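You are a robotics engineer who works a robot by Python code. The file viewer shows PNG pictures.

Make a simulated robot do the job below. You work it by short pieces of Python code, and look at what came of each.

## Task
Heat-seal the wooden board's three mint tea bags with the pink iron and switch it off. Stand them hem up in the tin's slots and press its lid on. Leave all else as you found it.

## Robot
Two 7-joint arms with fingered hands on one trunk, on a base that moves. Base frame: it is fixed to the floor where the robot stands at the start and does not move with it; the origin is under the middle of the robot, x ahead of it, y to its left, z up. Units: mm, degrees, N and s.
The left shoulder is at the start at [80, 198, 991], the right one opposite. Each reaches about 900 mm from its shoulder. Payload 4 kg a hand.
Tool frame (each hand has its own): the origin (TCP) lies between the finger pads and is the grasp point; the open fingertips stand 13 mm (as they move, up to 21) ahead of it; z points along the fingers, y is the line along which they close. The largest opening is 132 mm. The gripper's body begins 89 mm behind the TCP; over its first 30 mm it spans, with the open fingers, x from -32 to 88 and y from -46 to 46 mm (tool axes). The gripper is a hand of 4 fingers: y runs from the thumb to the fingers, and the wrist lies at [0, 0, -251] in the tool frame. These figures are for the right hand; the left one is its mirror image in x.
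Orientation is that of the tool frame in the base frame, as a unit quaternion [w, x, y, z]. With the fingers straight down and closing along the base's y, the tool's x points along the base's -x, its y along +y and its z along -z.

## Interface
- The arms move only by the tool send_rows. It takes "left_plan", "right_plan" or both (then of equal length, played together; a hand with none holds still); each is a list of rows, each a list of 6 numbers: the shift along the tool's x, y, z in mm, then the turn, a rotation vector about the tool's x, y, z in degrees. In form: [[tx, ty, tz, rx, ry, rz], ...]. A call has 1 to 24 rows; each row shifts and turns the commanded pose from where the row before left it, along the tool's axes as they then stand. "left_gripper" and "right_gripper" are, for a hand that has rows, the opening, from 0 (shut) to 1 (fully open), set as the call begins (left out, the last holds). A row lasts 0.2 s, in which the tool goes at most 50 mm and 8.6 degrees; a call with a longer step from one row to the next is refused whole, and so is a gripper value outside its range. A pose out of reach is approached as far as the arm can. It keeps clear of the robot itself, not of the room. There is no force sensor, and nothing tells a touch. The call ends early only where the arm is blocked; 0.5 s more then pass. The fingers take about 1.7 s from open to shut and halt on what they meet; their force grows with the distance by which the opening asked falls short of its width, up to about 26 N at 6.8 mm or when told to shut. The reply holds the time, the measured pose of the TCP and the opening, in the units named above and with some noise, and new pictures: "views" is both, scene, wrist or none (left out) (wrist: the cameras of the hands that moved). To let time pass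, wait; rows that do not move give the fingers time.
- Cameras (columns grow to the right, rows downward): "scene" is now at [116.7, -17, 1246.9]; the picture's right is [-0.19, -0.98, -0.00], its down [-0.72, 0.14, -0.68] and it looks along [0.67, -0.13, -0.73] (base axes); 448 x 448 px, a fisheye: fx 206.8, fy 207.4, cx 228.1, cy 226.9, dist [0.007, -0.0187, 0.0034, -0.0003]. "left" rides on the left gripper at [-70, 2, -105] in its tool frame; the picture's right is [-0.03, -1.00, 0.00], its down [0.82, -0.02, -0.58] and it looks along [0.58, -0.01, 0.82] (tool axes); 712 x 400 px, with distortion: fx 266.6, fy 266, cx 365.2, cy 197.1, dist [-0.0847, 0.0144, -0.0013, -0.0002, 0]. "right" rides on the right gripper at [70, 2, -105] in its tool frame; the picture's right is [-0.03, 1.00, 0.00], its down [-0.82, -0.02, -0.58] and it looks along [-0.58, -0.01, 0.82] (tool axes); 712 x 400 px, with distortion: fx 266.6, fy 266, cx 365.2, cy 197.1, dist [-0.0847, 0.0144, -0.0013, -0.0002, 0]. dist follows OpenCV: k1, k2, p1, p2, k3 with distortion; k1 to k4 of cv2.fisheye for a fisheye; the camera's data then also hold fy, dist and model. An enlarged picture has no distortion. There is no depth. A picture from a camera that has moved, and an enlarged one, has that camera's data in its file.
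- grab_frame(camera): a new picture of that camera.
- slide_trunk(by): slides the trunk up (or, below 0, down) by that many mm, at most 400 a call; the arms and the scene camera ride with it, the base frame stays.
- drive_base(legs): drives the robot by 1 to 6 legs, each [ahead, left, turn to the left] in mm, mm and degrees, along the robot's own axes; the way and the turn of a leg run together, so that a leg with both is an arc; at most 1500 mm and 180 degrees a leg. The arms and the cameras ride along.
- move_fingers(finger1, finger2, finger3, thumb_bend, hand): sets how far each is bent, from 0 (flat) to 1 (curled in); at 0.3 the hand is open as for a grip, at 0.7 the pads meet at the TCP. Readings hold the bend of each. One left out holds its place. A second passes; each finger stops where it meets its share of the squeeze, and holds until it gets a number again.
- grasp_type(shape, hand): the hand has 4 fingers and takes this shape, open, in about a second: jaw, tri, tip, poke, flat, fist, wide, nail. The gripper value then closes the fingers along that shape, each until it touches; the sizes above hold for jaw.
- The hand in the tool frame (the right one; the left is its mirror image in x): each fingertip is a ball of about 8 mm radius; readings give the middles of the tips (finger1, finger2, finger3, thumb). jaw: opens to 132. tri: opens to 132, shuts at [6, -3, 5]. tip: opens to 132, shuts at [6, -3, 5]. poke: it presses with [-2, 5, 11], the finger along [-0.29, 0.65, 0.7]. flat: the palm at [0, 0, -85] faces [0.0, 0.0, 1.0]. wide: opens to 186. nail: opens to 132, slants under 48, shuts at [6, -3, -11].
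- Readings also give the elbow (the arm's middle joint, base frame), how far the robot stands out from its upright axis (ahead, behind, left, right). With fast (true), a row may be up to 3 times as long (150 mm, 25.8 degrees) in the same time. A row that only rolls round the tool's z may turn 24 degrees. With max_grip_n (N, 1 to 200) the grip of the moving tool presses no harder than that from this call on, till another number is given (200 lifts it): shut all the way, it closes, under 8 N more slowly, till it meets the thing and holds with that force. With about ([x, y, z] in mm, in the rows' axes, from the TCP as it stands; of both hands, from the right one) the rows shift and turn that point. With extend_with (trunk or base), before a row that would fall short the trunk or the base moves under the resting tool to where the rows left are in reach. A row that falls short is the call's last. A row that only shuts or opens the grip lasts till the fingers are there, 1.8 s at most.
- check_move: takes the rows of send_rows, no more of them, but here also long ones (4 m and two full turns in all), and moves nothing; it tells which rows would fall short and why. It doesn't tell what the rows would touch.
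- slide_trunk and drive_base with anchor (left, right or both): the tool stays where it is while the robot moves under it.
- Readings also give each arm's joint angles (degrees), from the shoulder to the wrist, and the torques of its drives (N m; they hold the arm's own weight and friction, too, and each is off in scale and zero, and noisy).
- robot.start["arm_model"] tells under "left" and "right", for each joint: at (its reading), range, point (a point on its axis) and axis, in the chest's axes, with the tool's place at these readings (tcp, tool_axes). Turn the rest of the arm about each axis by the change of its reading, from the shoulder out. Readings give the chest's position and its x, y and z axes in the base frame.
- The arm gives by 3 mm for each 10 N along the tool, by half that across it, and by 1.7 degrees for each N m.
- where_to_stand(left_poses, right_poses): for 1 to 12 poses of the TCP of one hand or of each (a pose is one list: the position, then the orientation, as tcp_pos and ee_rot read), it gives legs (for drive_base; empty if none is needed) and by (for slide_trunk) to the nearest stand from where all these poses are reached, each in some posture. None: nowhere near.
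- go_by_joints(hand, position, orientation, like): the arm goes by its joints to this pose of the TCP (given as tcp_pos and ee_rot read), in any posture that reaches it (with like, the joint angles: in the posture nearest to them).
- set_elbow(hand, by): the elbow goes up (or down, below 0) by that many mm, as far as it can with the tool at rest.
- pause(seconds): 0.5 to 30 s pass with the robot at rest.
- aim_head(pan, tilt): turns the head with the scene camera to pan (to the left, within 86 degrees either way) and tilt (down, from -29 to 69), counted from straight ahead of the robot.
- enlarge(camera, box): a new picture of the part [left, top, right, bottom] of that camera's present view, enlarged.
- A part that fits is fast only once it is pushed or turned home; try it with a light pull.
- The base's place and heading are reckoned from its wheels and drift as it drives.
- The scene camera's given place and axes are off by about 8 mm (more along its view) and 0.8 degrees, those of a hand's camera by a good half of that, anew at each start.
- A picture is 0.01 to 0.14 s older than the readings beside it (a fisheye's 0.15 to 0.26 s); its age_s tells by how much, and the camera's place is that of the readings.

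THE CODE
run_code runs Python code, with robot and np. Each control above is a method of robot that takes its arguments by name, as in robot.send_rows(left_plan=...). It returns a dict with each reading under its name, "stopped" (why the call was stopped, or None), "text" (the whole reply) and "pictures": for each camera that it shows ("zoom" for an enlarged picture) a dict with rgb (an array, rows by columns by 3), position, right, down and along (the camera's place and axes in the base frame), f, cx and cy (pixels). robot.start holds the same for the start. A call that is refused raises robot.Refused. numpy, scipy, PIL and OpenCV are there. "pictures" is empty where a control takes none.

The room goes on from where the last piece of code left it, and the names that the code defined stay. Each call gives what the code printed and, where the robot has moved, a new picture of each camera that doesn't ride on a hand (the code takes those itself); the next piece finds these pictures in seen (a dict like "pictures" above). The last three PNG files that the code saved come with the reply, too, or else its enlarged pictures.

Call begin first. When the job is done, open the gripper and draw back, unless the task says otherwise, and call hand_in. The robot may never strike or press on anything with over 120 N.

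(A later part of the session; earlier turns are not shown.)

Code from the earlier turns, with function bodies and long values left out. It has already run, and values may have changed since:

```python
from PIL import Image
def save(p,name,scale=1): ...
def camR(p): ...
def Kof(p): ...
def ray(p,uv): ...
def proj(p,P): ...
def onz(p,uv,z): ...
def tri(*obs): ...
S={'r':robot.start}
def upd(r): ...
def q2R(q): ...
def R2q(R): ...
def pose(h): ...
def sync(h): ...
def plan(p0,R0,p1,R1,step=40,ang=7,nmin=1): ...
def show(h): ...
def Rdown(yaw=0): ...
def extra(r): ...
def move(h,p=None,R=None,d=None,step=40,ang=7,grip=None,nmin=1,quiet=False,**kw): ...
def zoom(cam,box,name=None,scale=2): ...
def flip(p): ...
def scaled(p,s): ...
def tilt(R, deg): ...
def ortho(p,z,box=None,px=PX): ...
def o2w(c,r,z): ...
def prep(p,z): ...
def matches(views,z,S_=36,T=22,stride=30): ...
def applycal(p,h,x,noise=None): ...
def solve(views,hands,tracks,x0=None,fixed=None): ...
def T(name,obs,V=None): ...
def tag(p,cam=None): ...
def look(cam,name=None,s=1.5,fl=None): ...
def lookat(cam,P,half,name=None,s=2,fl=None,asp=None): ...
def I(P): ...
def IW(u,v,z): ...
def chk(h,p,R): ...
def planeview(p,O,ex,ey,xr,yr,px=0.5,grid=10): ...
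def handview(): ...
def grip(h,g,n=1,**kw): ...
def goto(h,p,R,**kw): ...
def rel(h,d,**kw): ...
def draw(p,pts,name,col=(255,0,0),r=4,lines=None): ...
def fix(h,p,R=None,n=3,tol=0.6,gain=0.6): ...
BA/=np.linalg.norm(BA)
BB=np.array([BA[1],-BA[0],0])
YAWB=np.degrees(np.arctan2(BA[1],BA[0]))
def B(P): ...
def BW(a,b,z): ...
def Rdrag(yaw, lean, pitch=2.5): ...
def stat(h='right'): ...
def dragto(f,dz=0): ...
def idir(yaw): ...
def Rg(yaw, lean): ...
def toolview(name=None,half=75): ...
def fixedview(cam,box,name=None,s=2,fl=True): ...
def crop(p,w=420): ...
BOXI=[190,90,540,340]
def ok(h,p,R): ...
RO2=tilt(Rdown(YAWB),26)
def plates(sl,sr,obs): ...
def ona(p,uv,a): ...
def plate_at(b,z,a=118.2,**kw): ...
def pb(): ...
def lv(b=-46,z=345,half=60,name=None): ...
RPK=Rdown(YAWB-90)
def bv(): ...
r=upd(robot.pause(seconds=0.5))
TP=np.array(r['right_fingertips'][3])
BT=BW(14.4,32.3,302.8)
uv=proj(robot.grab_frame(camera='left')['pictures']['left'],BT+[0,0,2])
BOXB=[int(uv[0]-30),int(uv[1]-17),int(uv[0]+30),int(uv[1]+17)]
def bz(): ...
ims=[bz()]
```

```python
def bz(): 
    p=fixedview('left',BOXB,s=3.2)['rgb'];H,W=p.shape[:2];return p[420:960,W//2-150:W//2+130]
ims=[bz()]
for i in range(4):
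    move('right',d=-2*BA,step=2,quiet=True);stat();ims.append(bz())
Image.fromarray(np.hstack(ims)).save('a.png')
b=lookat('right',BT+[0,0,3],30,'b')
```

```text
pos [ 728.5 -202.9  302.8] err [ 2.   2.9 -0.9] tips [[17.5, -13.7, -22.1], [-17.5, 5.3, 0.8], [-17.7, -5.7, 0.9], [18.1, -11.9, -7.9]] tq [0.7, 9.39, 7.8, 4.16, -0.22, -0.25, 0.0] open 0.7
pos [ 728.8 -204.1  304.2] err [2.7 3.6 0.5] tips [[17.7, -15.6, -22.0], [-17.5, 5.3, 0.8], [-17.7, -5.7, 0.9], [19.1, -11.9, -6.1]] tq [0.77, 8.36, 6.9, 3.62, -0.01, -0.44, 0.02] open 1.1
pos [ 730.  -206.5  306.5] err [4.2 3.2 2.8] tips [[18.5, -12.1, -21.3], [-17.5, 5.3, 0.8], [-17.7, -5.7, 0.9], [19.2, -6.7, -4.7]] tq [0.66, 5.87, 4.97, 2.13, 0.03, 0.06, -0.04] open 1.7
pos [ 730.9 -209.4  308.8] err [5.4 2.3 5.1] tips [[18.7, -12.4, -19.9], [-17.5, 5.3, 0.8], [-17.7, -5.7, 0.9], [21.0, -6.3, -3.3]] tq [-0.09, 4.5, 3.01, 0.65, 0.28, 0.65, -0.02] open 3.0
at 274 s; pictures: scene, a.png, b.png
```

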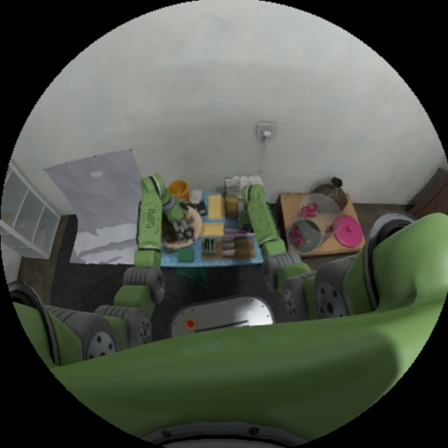

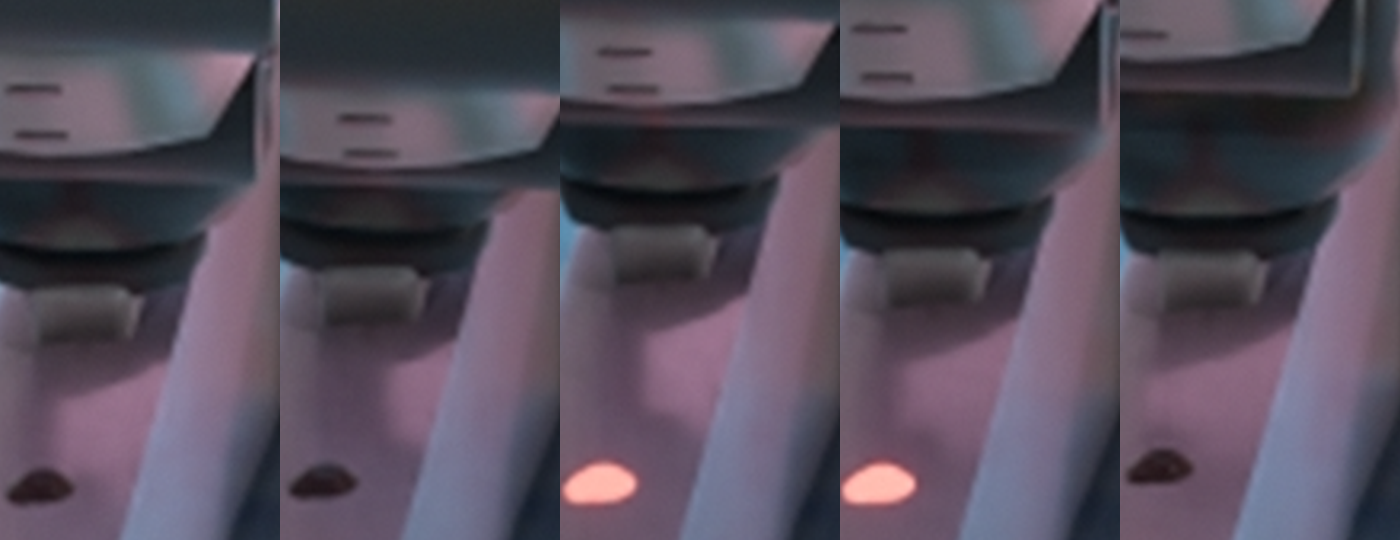

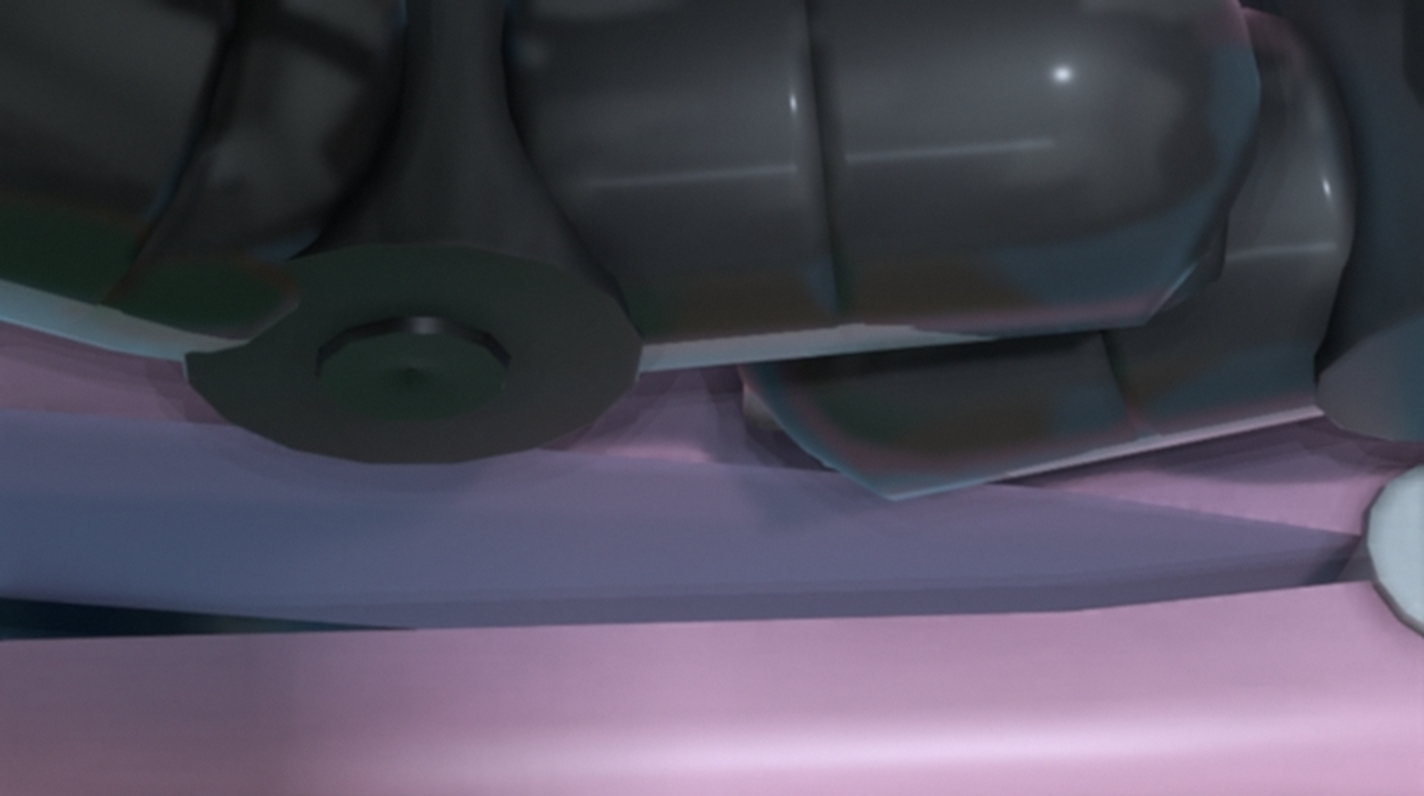

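```python
move('right',d=[0,0,30],step=5,quiet=True);stat()
grip('right',0.5);grip('right',0.25)
move('right',d=[0,0,25],step=10,quiet=True)
k1=lookat('right',BW(25,32,300),70,'a')
k2=lookat('left',BW(25,32,300),45,'b',fl=True)
```

```text
pos [ 726.4 -209.5  331.4] err [ 0.9  2.2 -2.3] tips [[17.7, -15.6, -20.4], [-17.5, 5.3, 0.8], [-17.7, -5.7, 0.9], [19.1, -13.7, -4.2]] tq [0.26, 11.49, 10.4, 5.52, -0.07, 0.08, -0.06] open 1.7
open 65.2 bend [0.5, 0.5, 0.5, 0.5] [[18.2, 40.9, 5.2], [-18.4, 40.9, 4.9], [-18.0, -40.8, 4.9], [19.2, -40.0, 5.3]] []
open 32.9 bend [0.61, 0.61, 0.61, 0.6] [[18.0, 21.8, 4.4], [-18.0, 22.9, 5.4], [-18.6, -23.1, 4.8], [19.3, -24.3, 5.5]] []
at 279 s; pictures: scene, a.png, b.png
```

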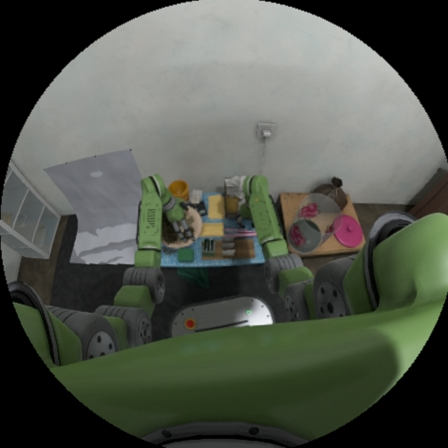

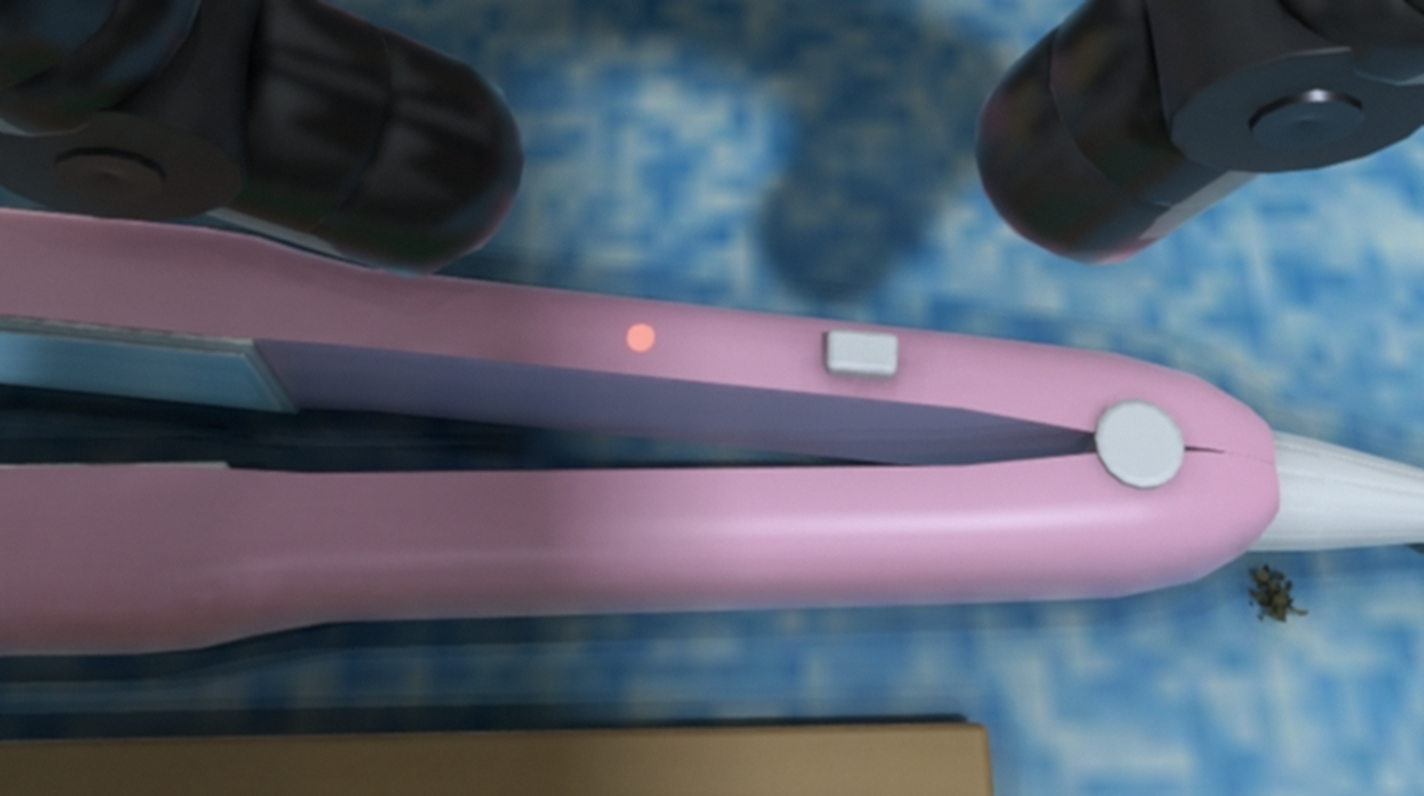

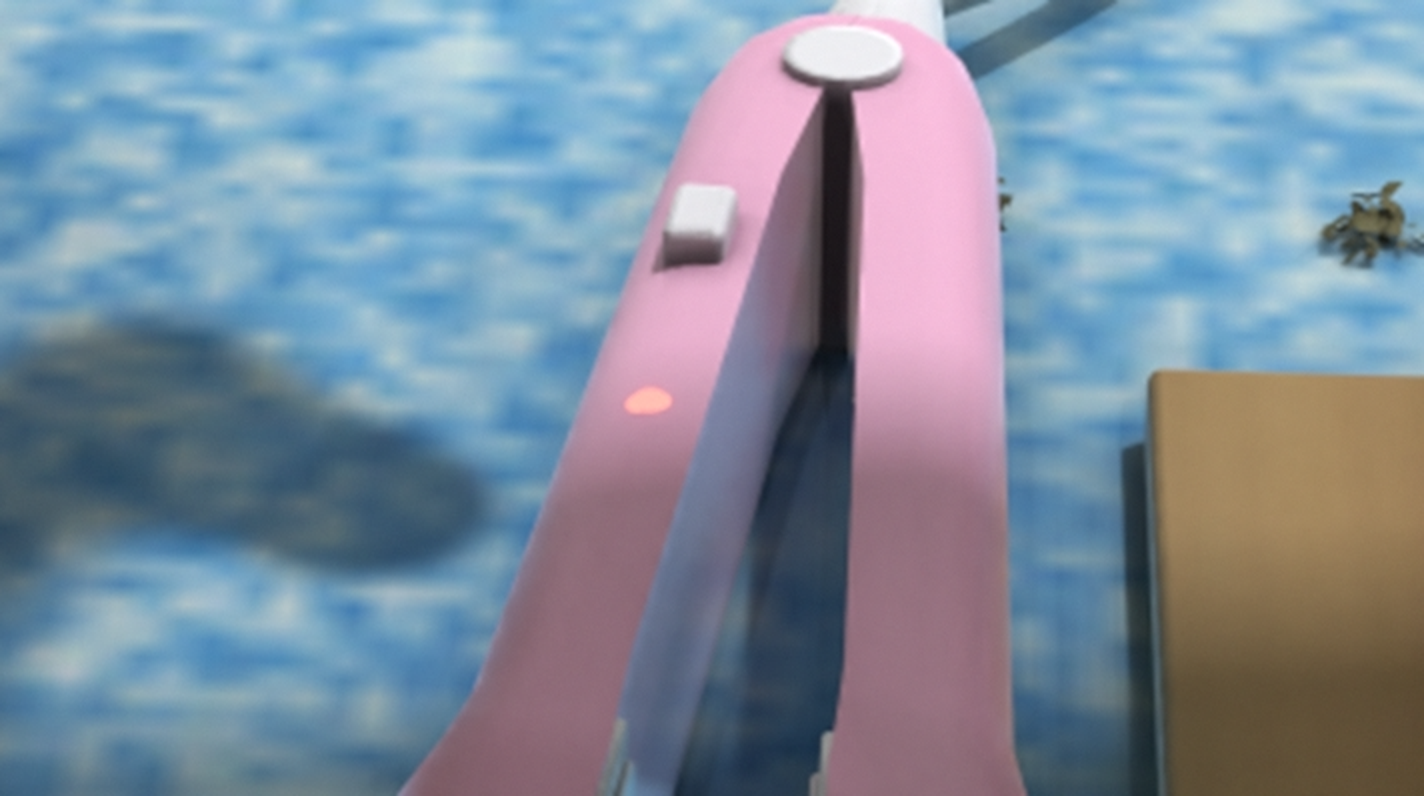

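```python
T_ON=275
move('right',BW(5,20,395),Rdown(YAWB),quiet=True,grip=38/132)
j2=lookat('right',BW(45,30,300),140,'a')
j1=lookat('left',BW(60,30,300),95,'b',fl=True)
print(S['r']['time'])
```

```text
281.8
at 282 s; pictures: scene, a.png, b.png
```

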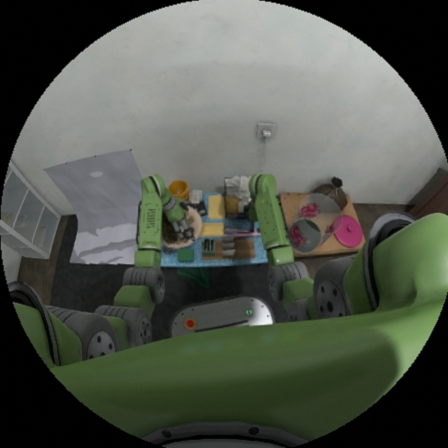

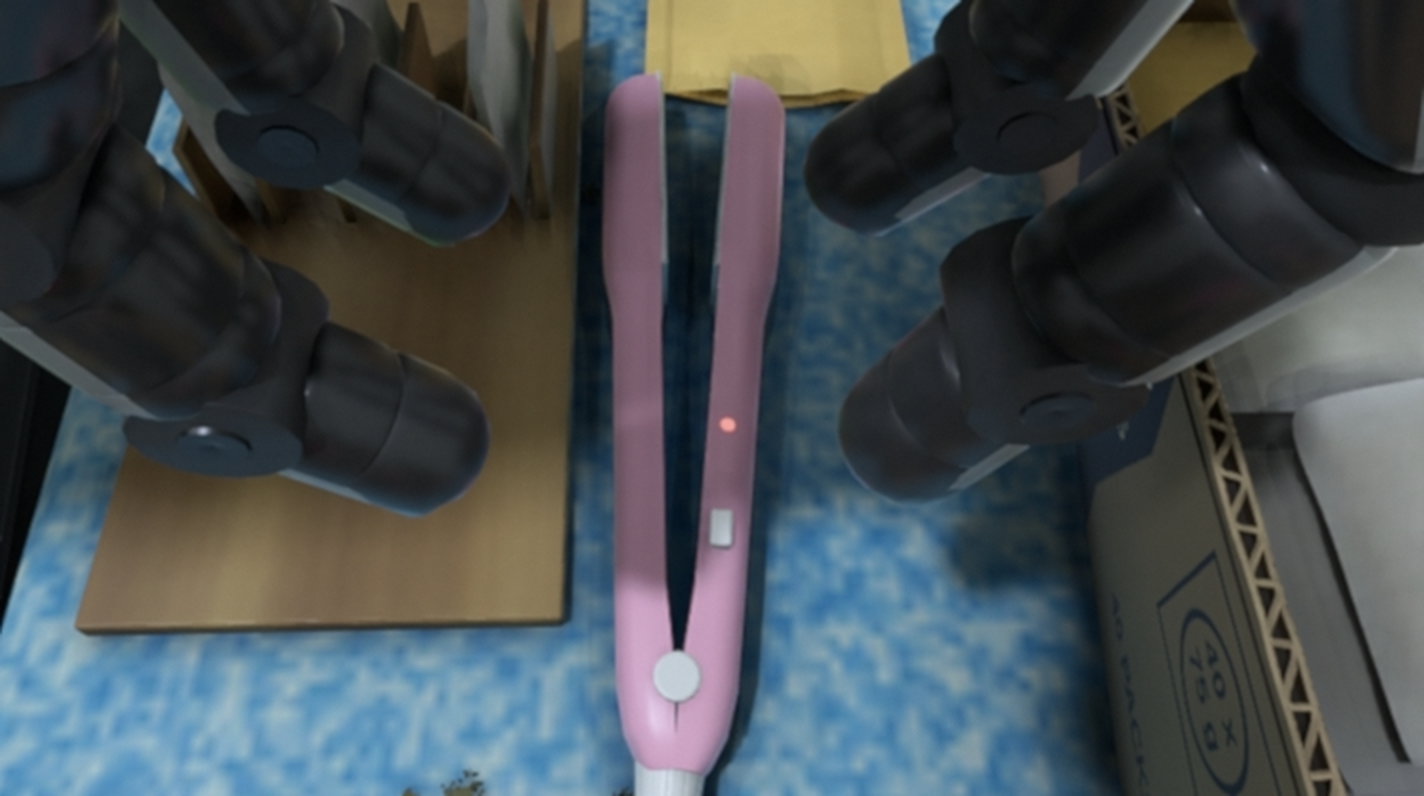

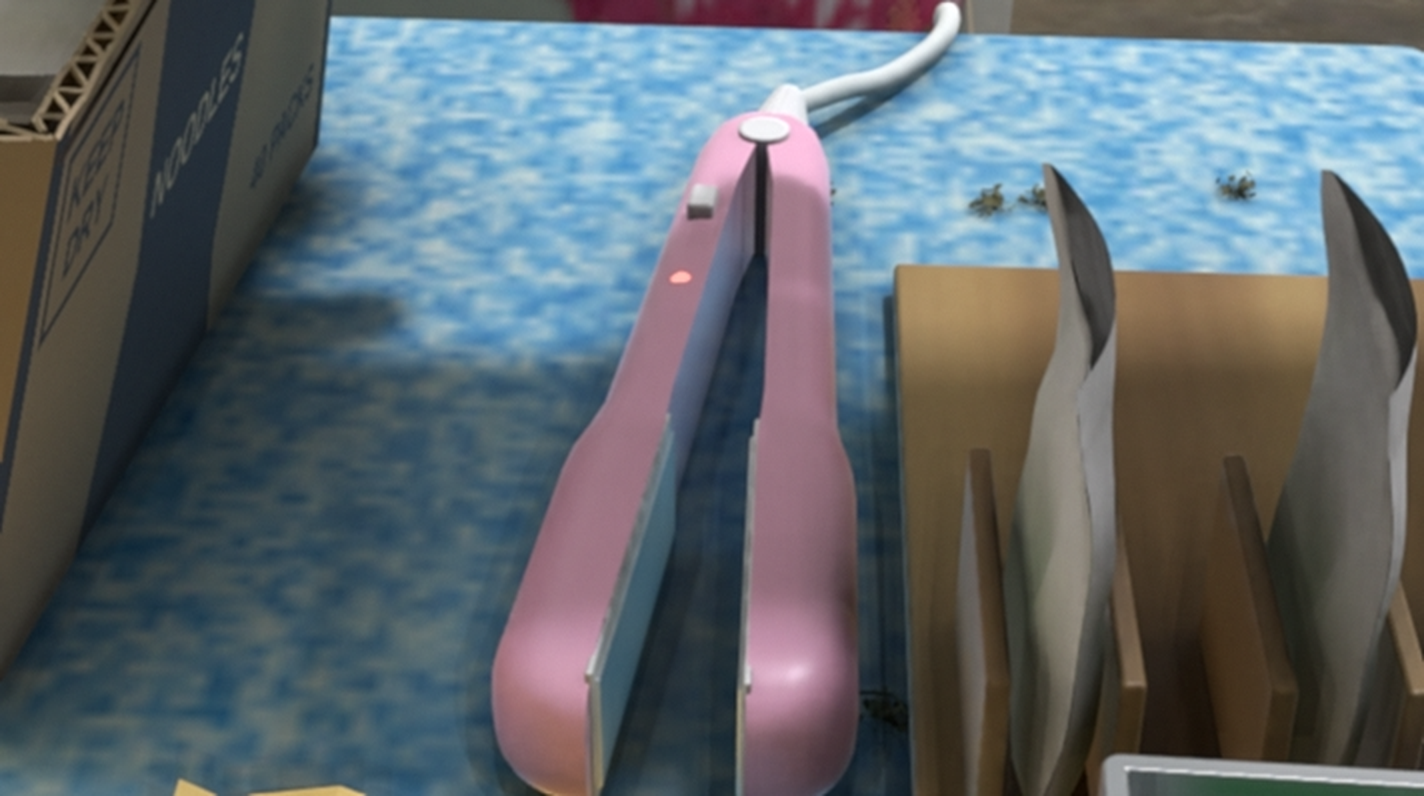

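```python
hh=onz(j2,(677,676),301.0);tm=(onz(j2,(733,74),300.5)+onz(j2,(659,73),300.5))/2
print(B(hh),B(tm),'board',B(onz(j2,(563,619),285.5)),'env',B(onz(j2,(760,108),281)))
u=(tm-hh)*[1,1,0];L=np.linalg.norm(u);u/=L;IY=np.degrees(np.arctan2(u[1],u[0]));print(IY,L)
GC=tm-u*(144-56.5);print(B(GC))
RG=Rdown(IY)
goto('right',[GC[0],GC[1],335],RG,step=15)
goto('right',[GC[0],GC[1],303.5],RG,step=5);stat()
a=lookat('left',BW(60,30,305),95,'a',fl=True)
c=fixedview('right',BOXI,'b')
```

```text
[-15.1  22.1 301. ] [129.1  30.4 300.5] board [ -0.4   0.8 285.5] env [135.5  48.2 281. ]
77.07745650752935 144.41539182186122
[ 41.7  25.4 300.5]
right at [ 709.3 -185.1  334. ] off [ 1.9  1.1 -1. ] rot [-0.1  0.2  0.3]
right at [ 706.2 -186.7  303.2] off [-1.2 -0.5 -0.3] rot [ 0.3  0.2 -0.3]
pos [ 706.2 -186.7  303.2] err [-0.4  1.8 -3.3] tips [[17.7, 26.8, 5.0], [-17.8, 28.1, 4.8], [-18.2, -27.3, 4.9], [19.1, -26.8, 5.7]] tq [0.47, 10.47, 10.34, 6.4, -0.09, 0.05, -0.07] open 37.6
at 288 s; pictures: scene, a.png, b.png
```

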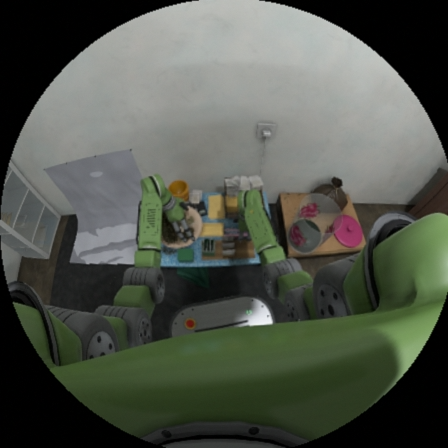

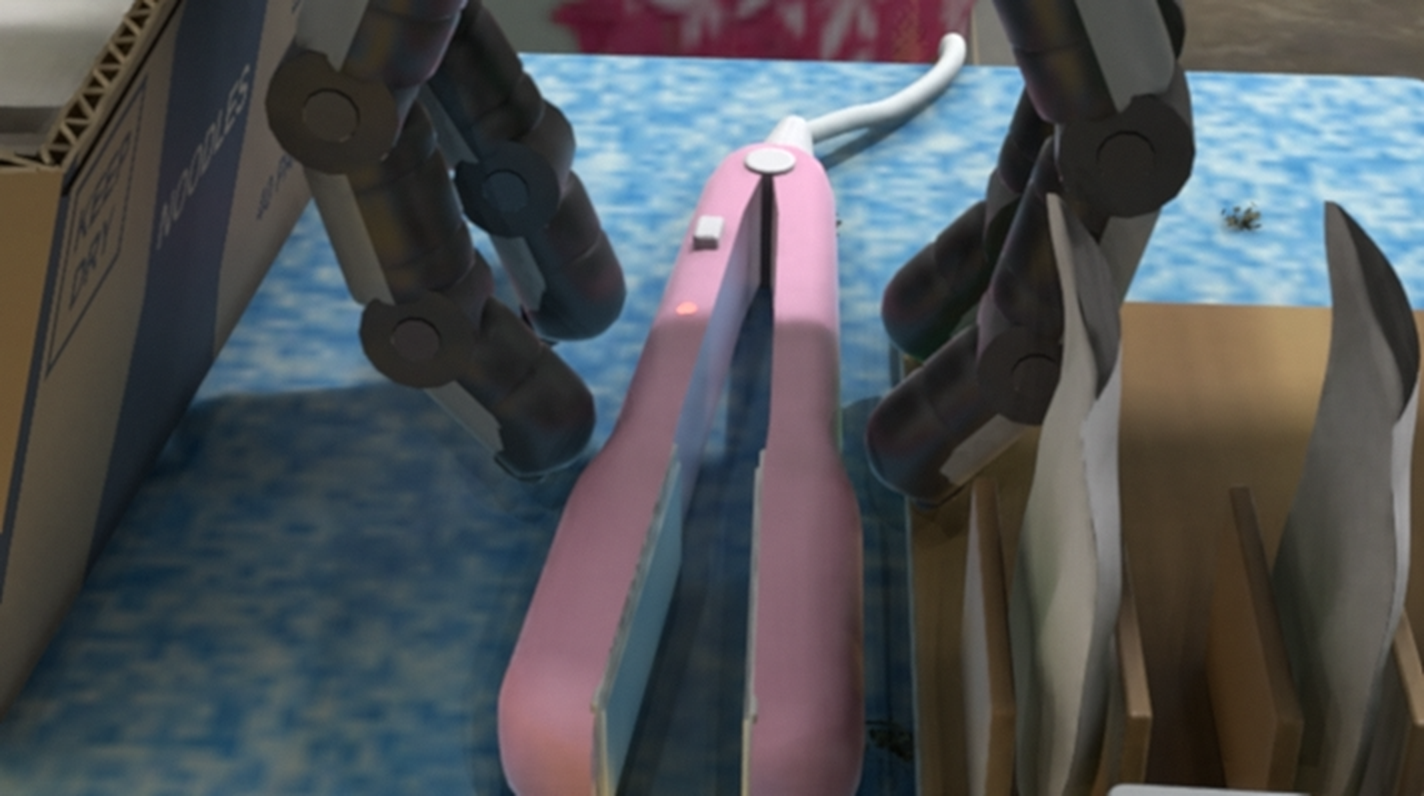

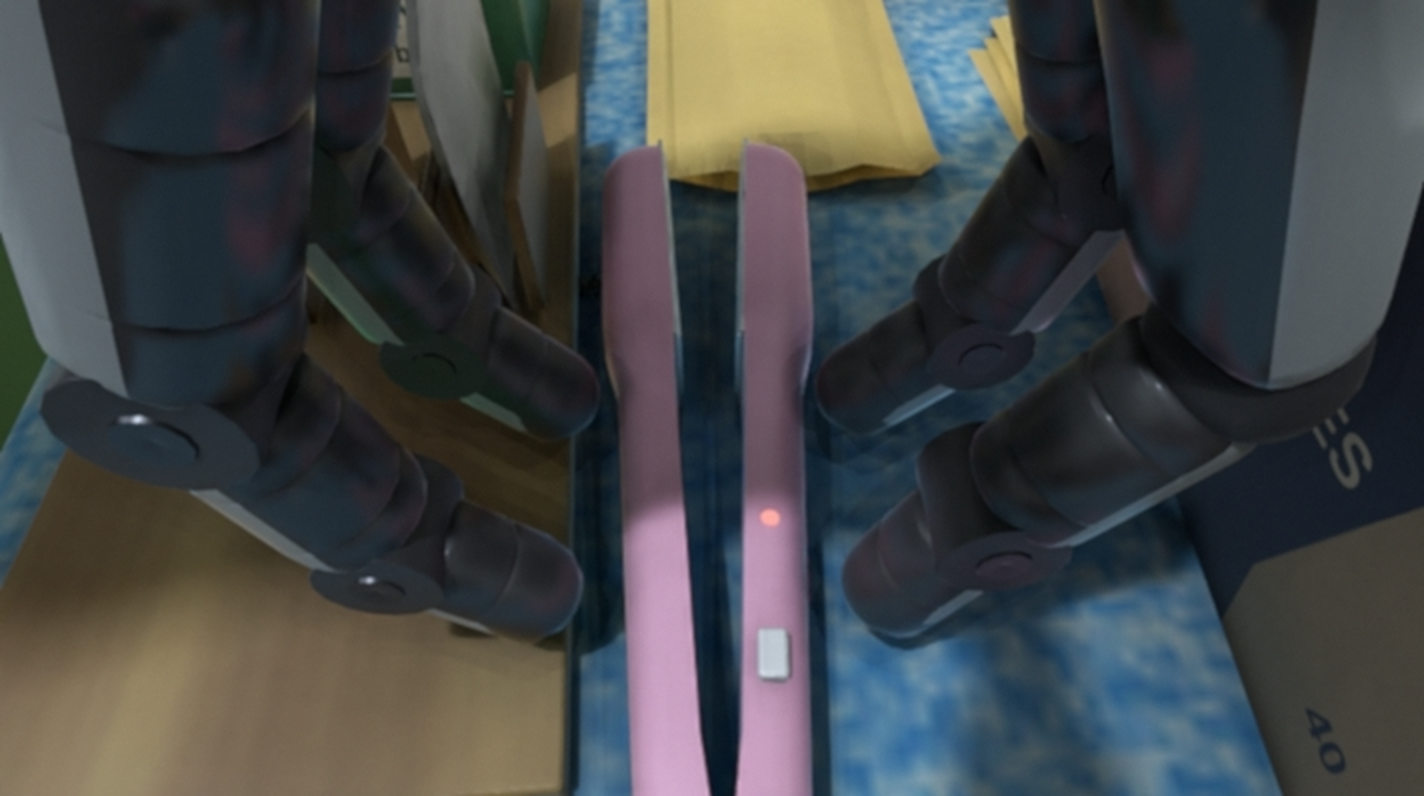

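```python
move('right',d=[0,0,-1.7]+0.8*BB,quiet=True);print(B(pose('right')[0]))
grip('right',0.0,max_grip_n=3);upd(robot.pause(seconds=0.8));stat()
RG0=Rdown(YAWB)
p=pose('right')[0];d=BW(33,32.5,p[2])-p
move('right',R=RG0,d=d,step=2,ang=0.8,quiet=True);print(B(pose('right')[0]))
grip('right',32/132);upd(robot.pause(seconds=0.5));stat()
a=lookat('left',BW(60,30,305),95,'a',fl=True)
c=fixedview('right',BOXI,'b')
```

```text
[ 41.6  24.6 301.7]
open 25.4 bend [0.63, 0.62, 0.62, 0.63] [[17.2, 21.1, 4.6], [-18.2, 21.0, 5.4], [-18.9, -21.5, 5.3], [19.5, -21.0, 4.8]] []
pos [ 707.  -186.4  301.4] err [-0.4  2.2 -3.4] tips [[17.2, 21.1, 4.6], [-18.0, 19.9, 4.7], [-18.9, -21.5, 5.3], [19.0, -18.9, 4.4]] tq [0.32, 11.23, 10.73, 6.38, -0.04, -0.02, -0.02] open 25.1
[ 33.   31.9 302.8]
open 32.8 bend [0.62, 0.61, 0.6, 0.6] [[18.0, 22.1, 4.2], [-17.2, 24.2, 4.9], [-17.9, -24.2, 5.5], [18.5, -22.3, 3.5]] []
pos [ 712.7 -195.8  303. ] err [-0.7  2.4 -1.8] tips [[16.9, 23.4, 5.0], [-17.2, 24.2, 4.9], [-17.9, -24.2, 5.5], [19.1, -23.4, 3.9]] tq [0.33, 11.09, 10.42, 5.94, -0.03, 0.05, -0.03] open 32.8
at 294 s; pictures: scene, a.png, b.png
```

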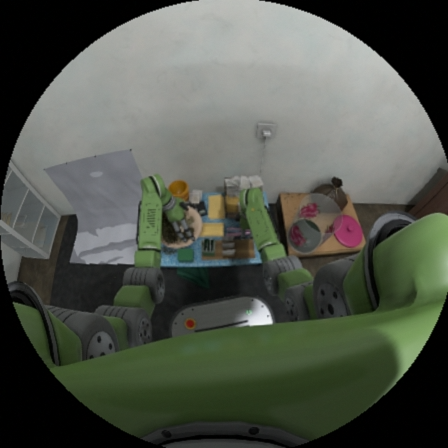

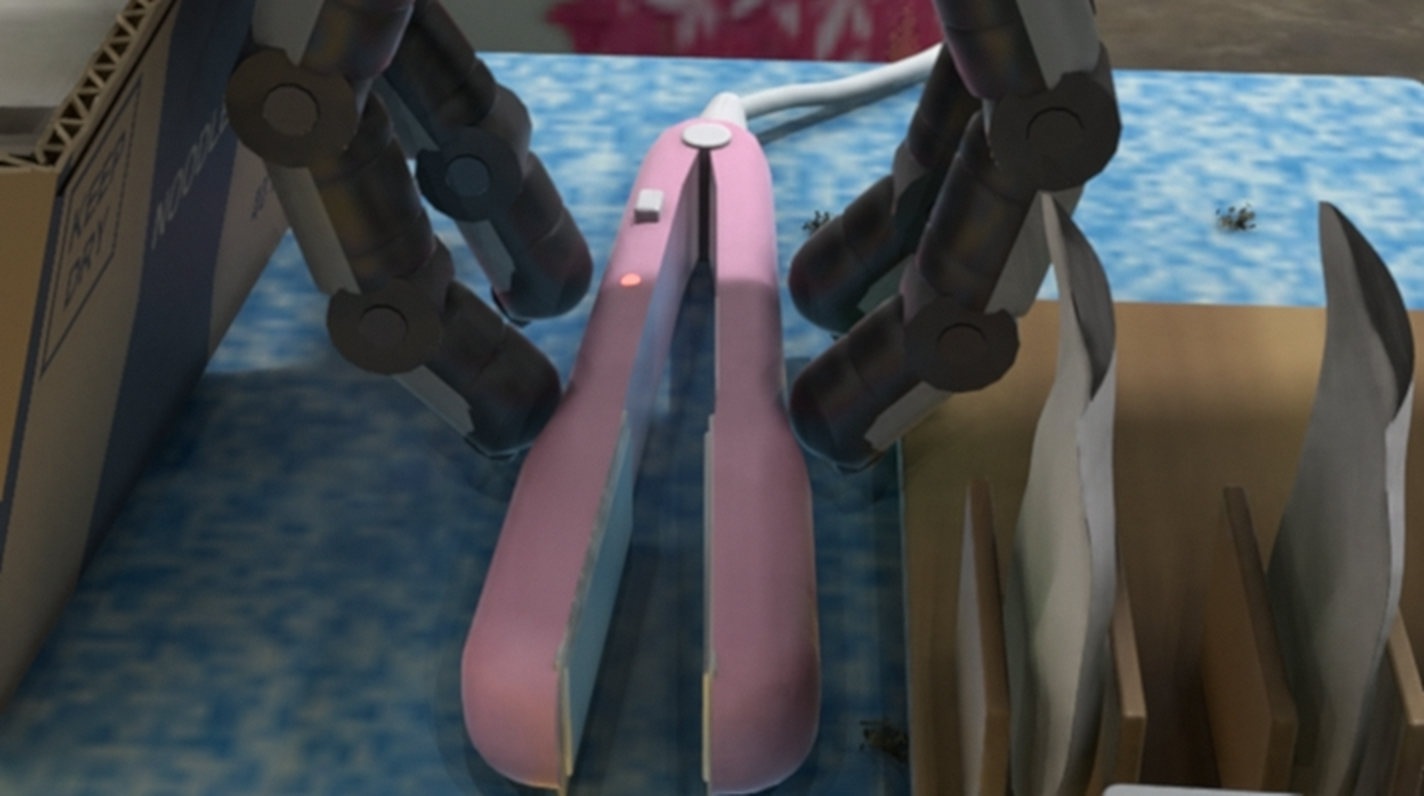

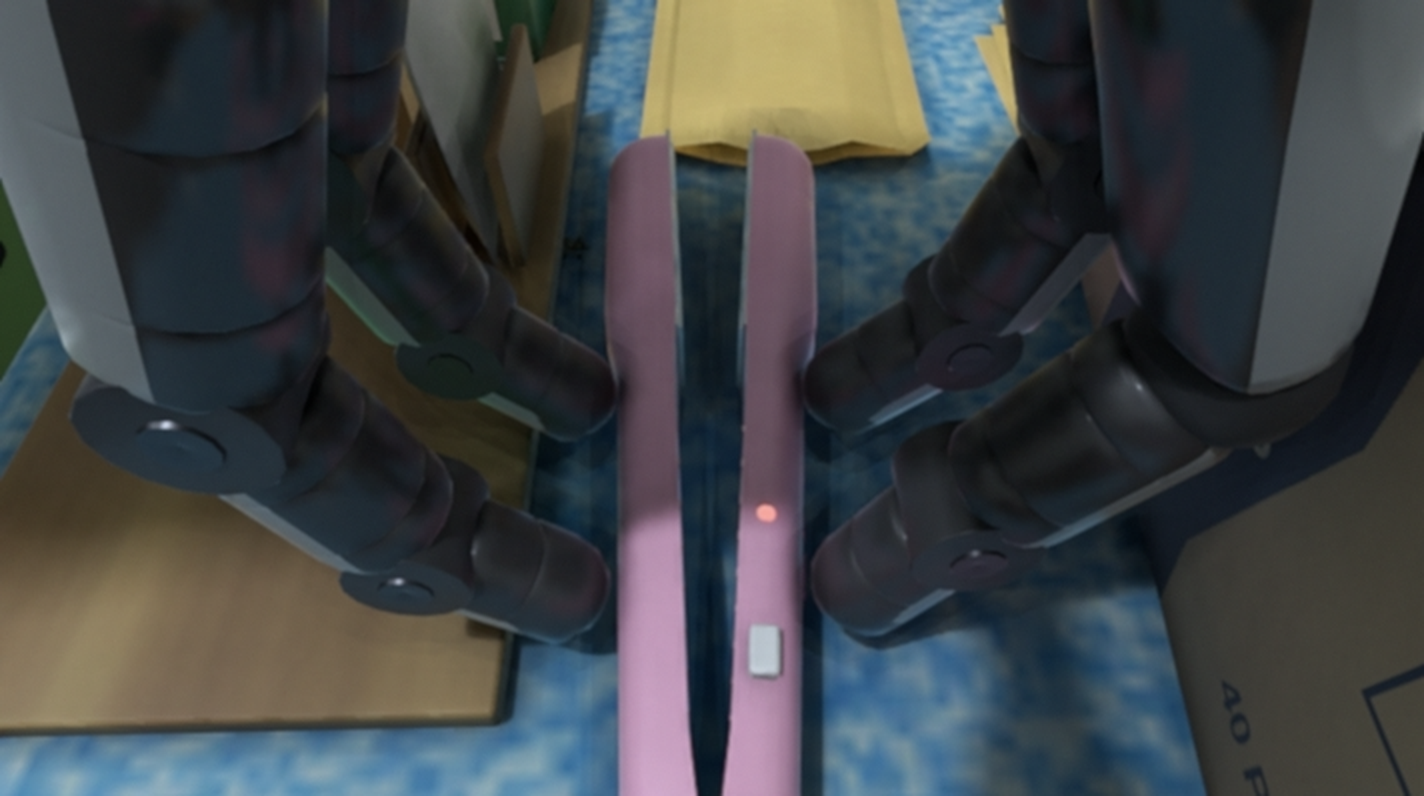

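```python
move('right',d=[0,0,-6.2],step=2,quiet=True);stat();print(B(pose('right')[0]))
if pose('right')[0][2]>297.3: move('right',d=[0,0,-1.2],quiet=True);stat()
grip('right',0.0,max_grip_n=3);upd(robot.pause(seconds=0.8));stat()
c0=fixedview('right',BOXI)
grip('right',0.0,max_grip_n=7);upd(robot.pause(seconds=0.3));stat()
move('right',d=-0.7*BB+[0,0,8],step=2,quiet=True)
move('right',d=-2.3*BB+[0,0,9],step=3,quiet=True)
move('right',d=-4*BB+[0,0,18],step=5,quiet=True)
move('right',d=-5*BB+[0,0,58],step=12,quiet=True);stat()
c=fixedview('right',BOXI,'a')
move('left',BW(268,-20,420),RO2,step=25,ang=3,quiet=True)
goto('left',BW(265,-44,372),RO2,step=15)
goto('right',BW(118-59,-44,385),Rdown(YAWB),step=10,ang=2)
grip('right',0.0,max_grip_n=3);upd(robot.pause(seconds=1.5));stat()
s1=lookat('left',BW(118,-44,360),75,'b',fl=True)
s2=fixedview('right',BOXI,'c');print(S['r']['time']-T_ON)
```

```text
pos [ 713.2 -195.1  296.2] err [-0.2  3.1 -2.4] tips [[16.9, 23.4, 5.0], [-17.2, 24.2, 4.9], [-18.0, -24.1, 3.8], [19.1, -23.4, 3.9]] tq [0.43, 10.82, 10.4, 6.07, -0.04, -0.06, 0.01] open 32.8
[ 33.9  32.6 296.2]
open 27.0 bend [0.63, 0.62, 0.62, 0.62] [[18.0, 19.7, 4.6], [-17.9, 20.7, 5.2], [-17.7, -22.1, 5.8], [18.1, -19.7, 5.1]] []
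pos [ 713.3 -195.2  296.2] err [-0.1  3.  -2.4] tips [[18.0, 19.7, 4.6], [-17.9, 20.7, 5.2], [-17.7, -22.1, 5.8], [18.1, -19.7, 5.1]] tq [0.22, 10.8, 10.55, 6.05, -0.02, 0.05, -0.03] open 26.4
open 25.9 bend [0.65, 0.65, 0.64, 0.62] [[18.1, 17.5, 4.1], [-18.3, 18.8, 3.9], [-18.3, -18.3, 3.4], [18.9, -17.9, 4.2]] []
Traceback (most recent call last):
  File "code75", line 6, in <module>
    grip('right',0.0,max_grip_n=7);upd(robot.pause(seconds=0.3));stat()
                                       ~~~~~~~~~~~^^^^^^^^^^^^^
Refused: 0.3 is not a number from 0.5 to 30
at 298 s; pictures: scene, 580_zoom.png
```

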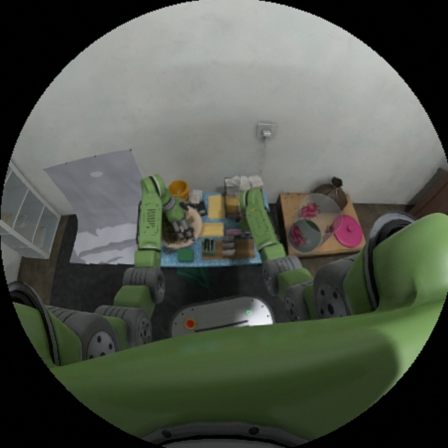

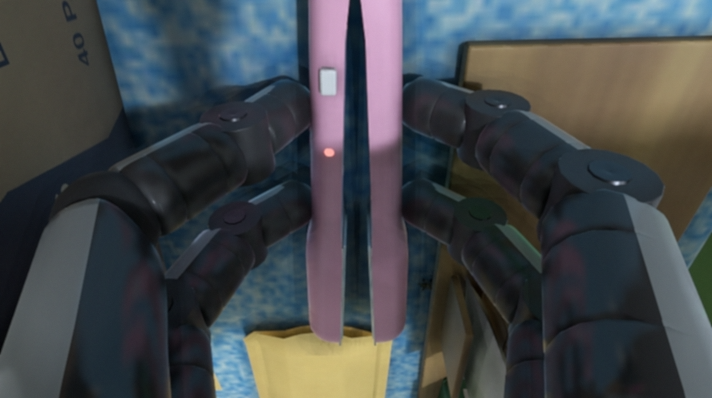

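```python
move('right',d=-0.7*BB+[0,0,8],step=2,quiet=True)
move('right',d=-2.3*BB+[0,0,9],step=3,quiet=True)
move('right',d=-4*BB+[0,0,18],step=5,quiet=True)
move('right',d=-5*BB+[0,0,58],step=12,quiet=True);stat()
c=fixedview('right',BOXI,'a')
move('left',BW(268,-20,420),RO2,step=25,ang=3,quiet=True)
goto('left',BW(265,-44,372),RO2,step=15)
goto('right',BW(118-59,-44,390),Rdown(YAWB),step=10,ang=2)
ims=[]
for i in range(4):
    upd(robot.pause(seconds=15));ims.append(crop(fixedview('right',BOXI),300));print(S['r']['time']-T_ON)
Image.fromarray(np.hstack(ims)).save('b.png')
```

```text
pos [ 701.  -192.8  388.4] err [-0.6  3.4 -3.2] tips [[18.1, 17.5, 4.1], [-18.3, 18.8, 3.9], [-18.3, -18.3, 3.4], [18.9, -17.9, 4.2]] tq [0.27, 10.96, 10.96, 6.19, -0.1, 0.08, -0.02] open 26.2
left at [677.2  46.6 372.9] off [0.9 1.1 0.9] rot [ 0.2 -0.1  0.1]
right at [ 642.2 -157.2  389.3] off [ 0.3  0.4 -0.7] rot [0.2 0.1 0.1]
50.19999999999999
65.19999999999999
80.19999999999999
95.19999999999999
at 370 s; pictures: scene, a.png, b.png
```

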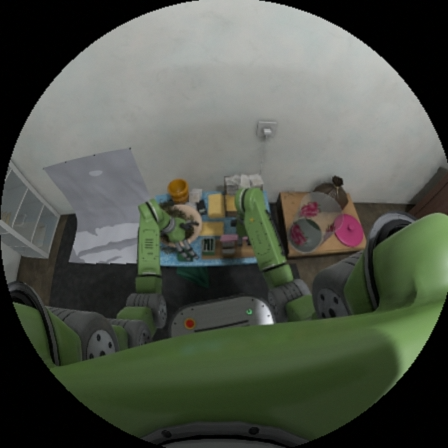

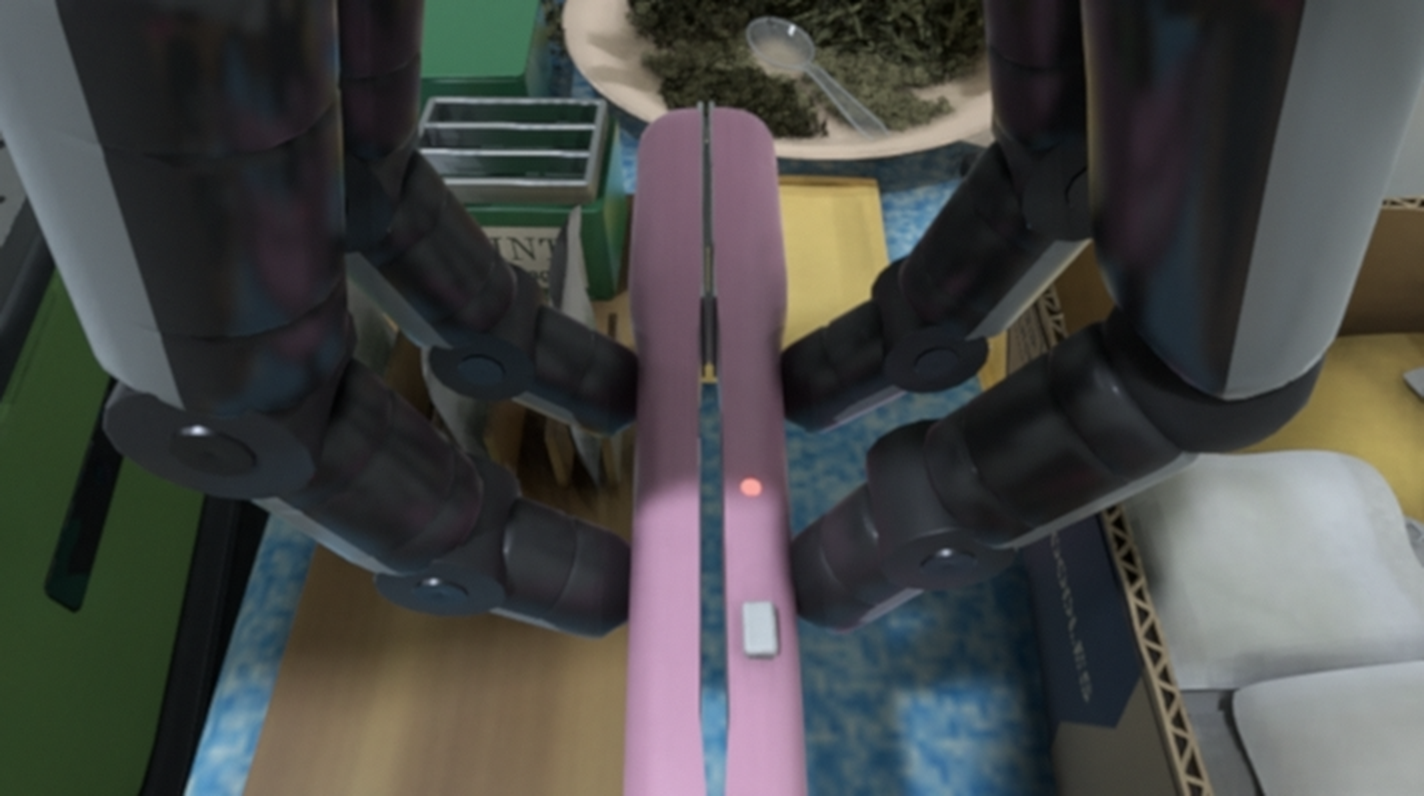

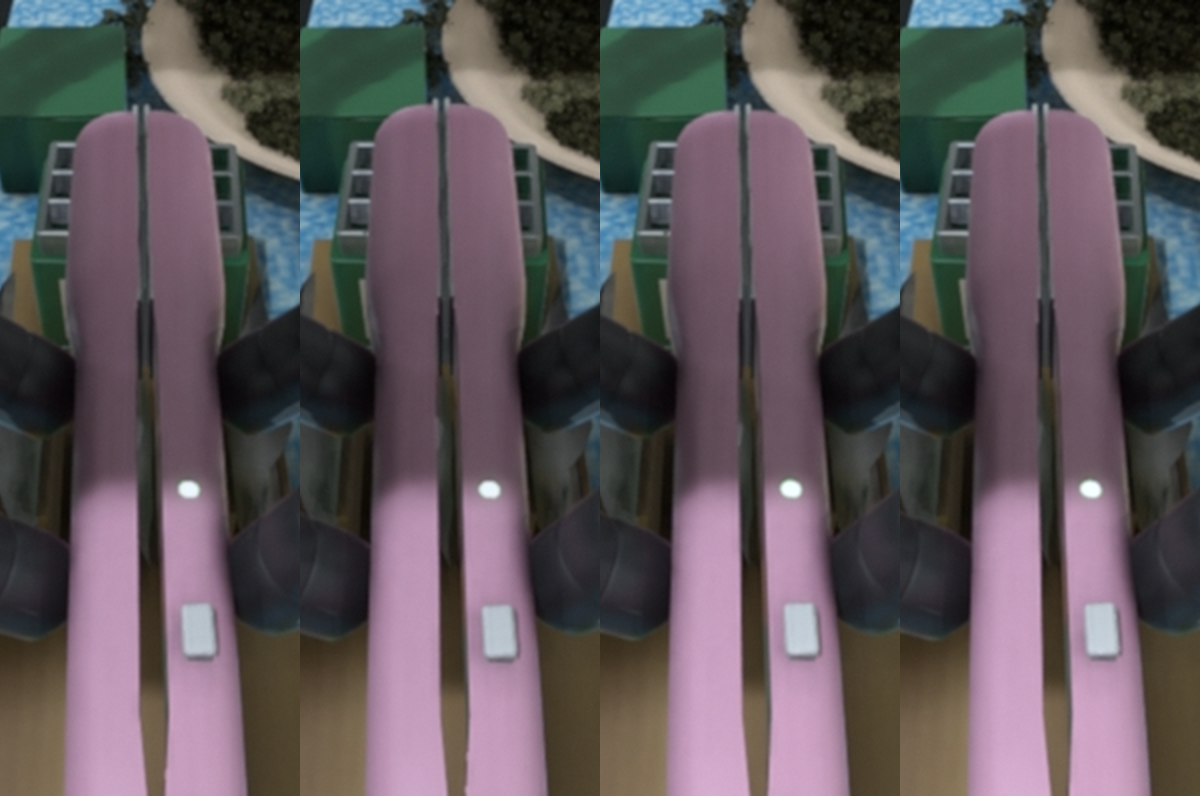

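```python
s1c=lookat('left',BW(118,-44,360),75,fl=True);s2c=fixedview('right',BOXI)
grip('right',0.0,max_grip_n=3);upd(robot.pause(seconds=1.5));stat()
s1=lookat('left',BW(118,-44,360),75,'b',fl=True)
s2=fixedview('right',BOXI)
Image.fromarray(np.hstack([s2c['rgb'][:,512:912],s2['rgb'][:,512:912]])).save('c.png');save(s1c,'a.png')
```

```text
open 25.8 bend [0.64, 0.63, 0.63, 0.62] [[18.2, 18.1, 5.3], [-17.8, 18.9, 4.5], [-18.4, -21.0, 5.0], [17.9, -19.0, 3.2]] []
pos [ 642.3 -156.6  389.5] err [ 0.1  3.3 -3. ] tips [[17.8, 19.3, 4.4], [-18.3, 21.6, 5.0], [-18.4, -21.3, 5.5], [18.9, -20.3, 4.8]] tq [0.37, 7.34, 10.89, 6.52, -0.01, 0.0, -0.01] open 25.5
at 372 s; pictures: scene, b.png, c.png, a.png
```

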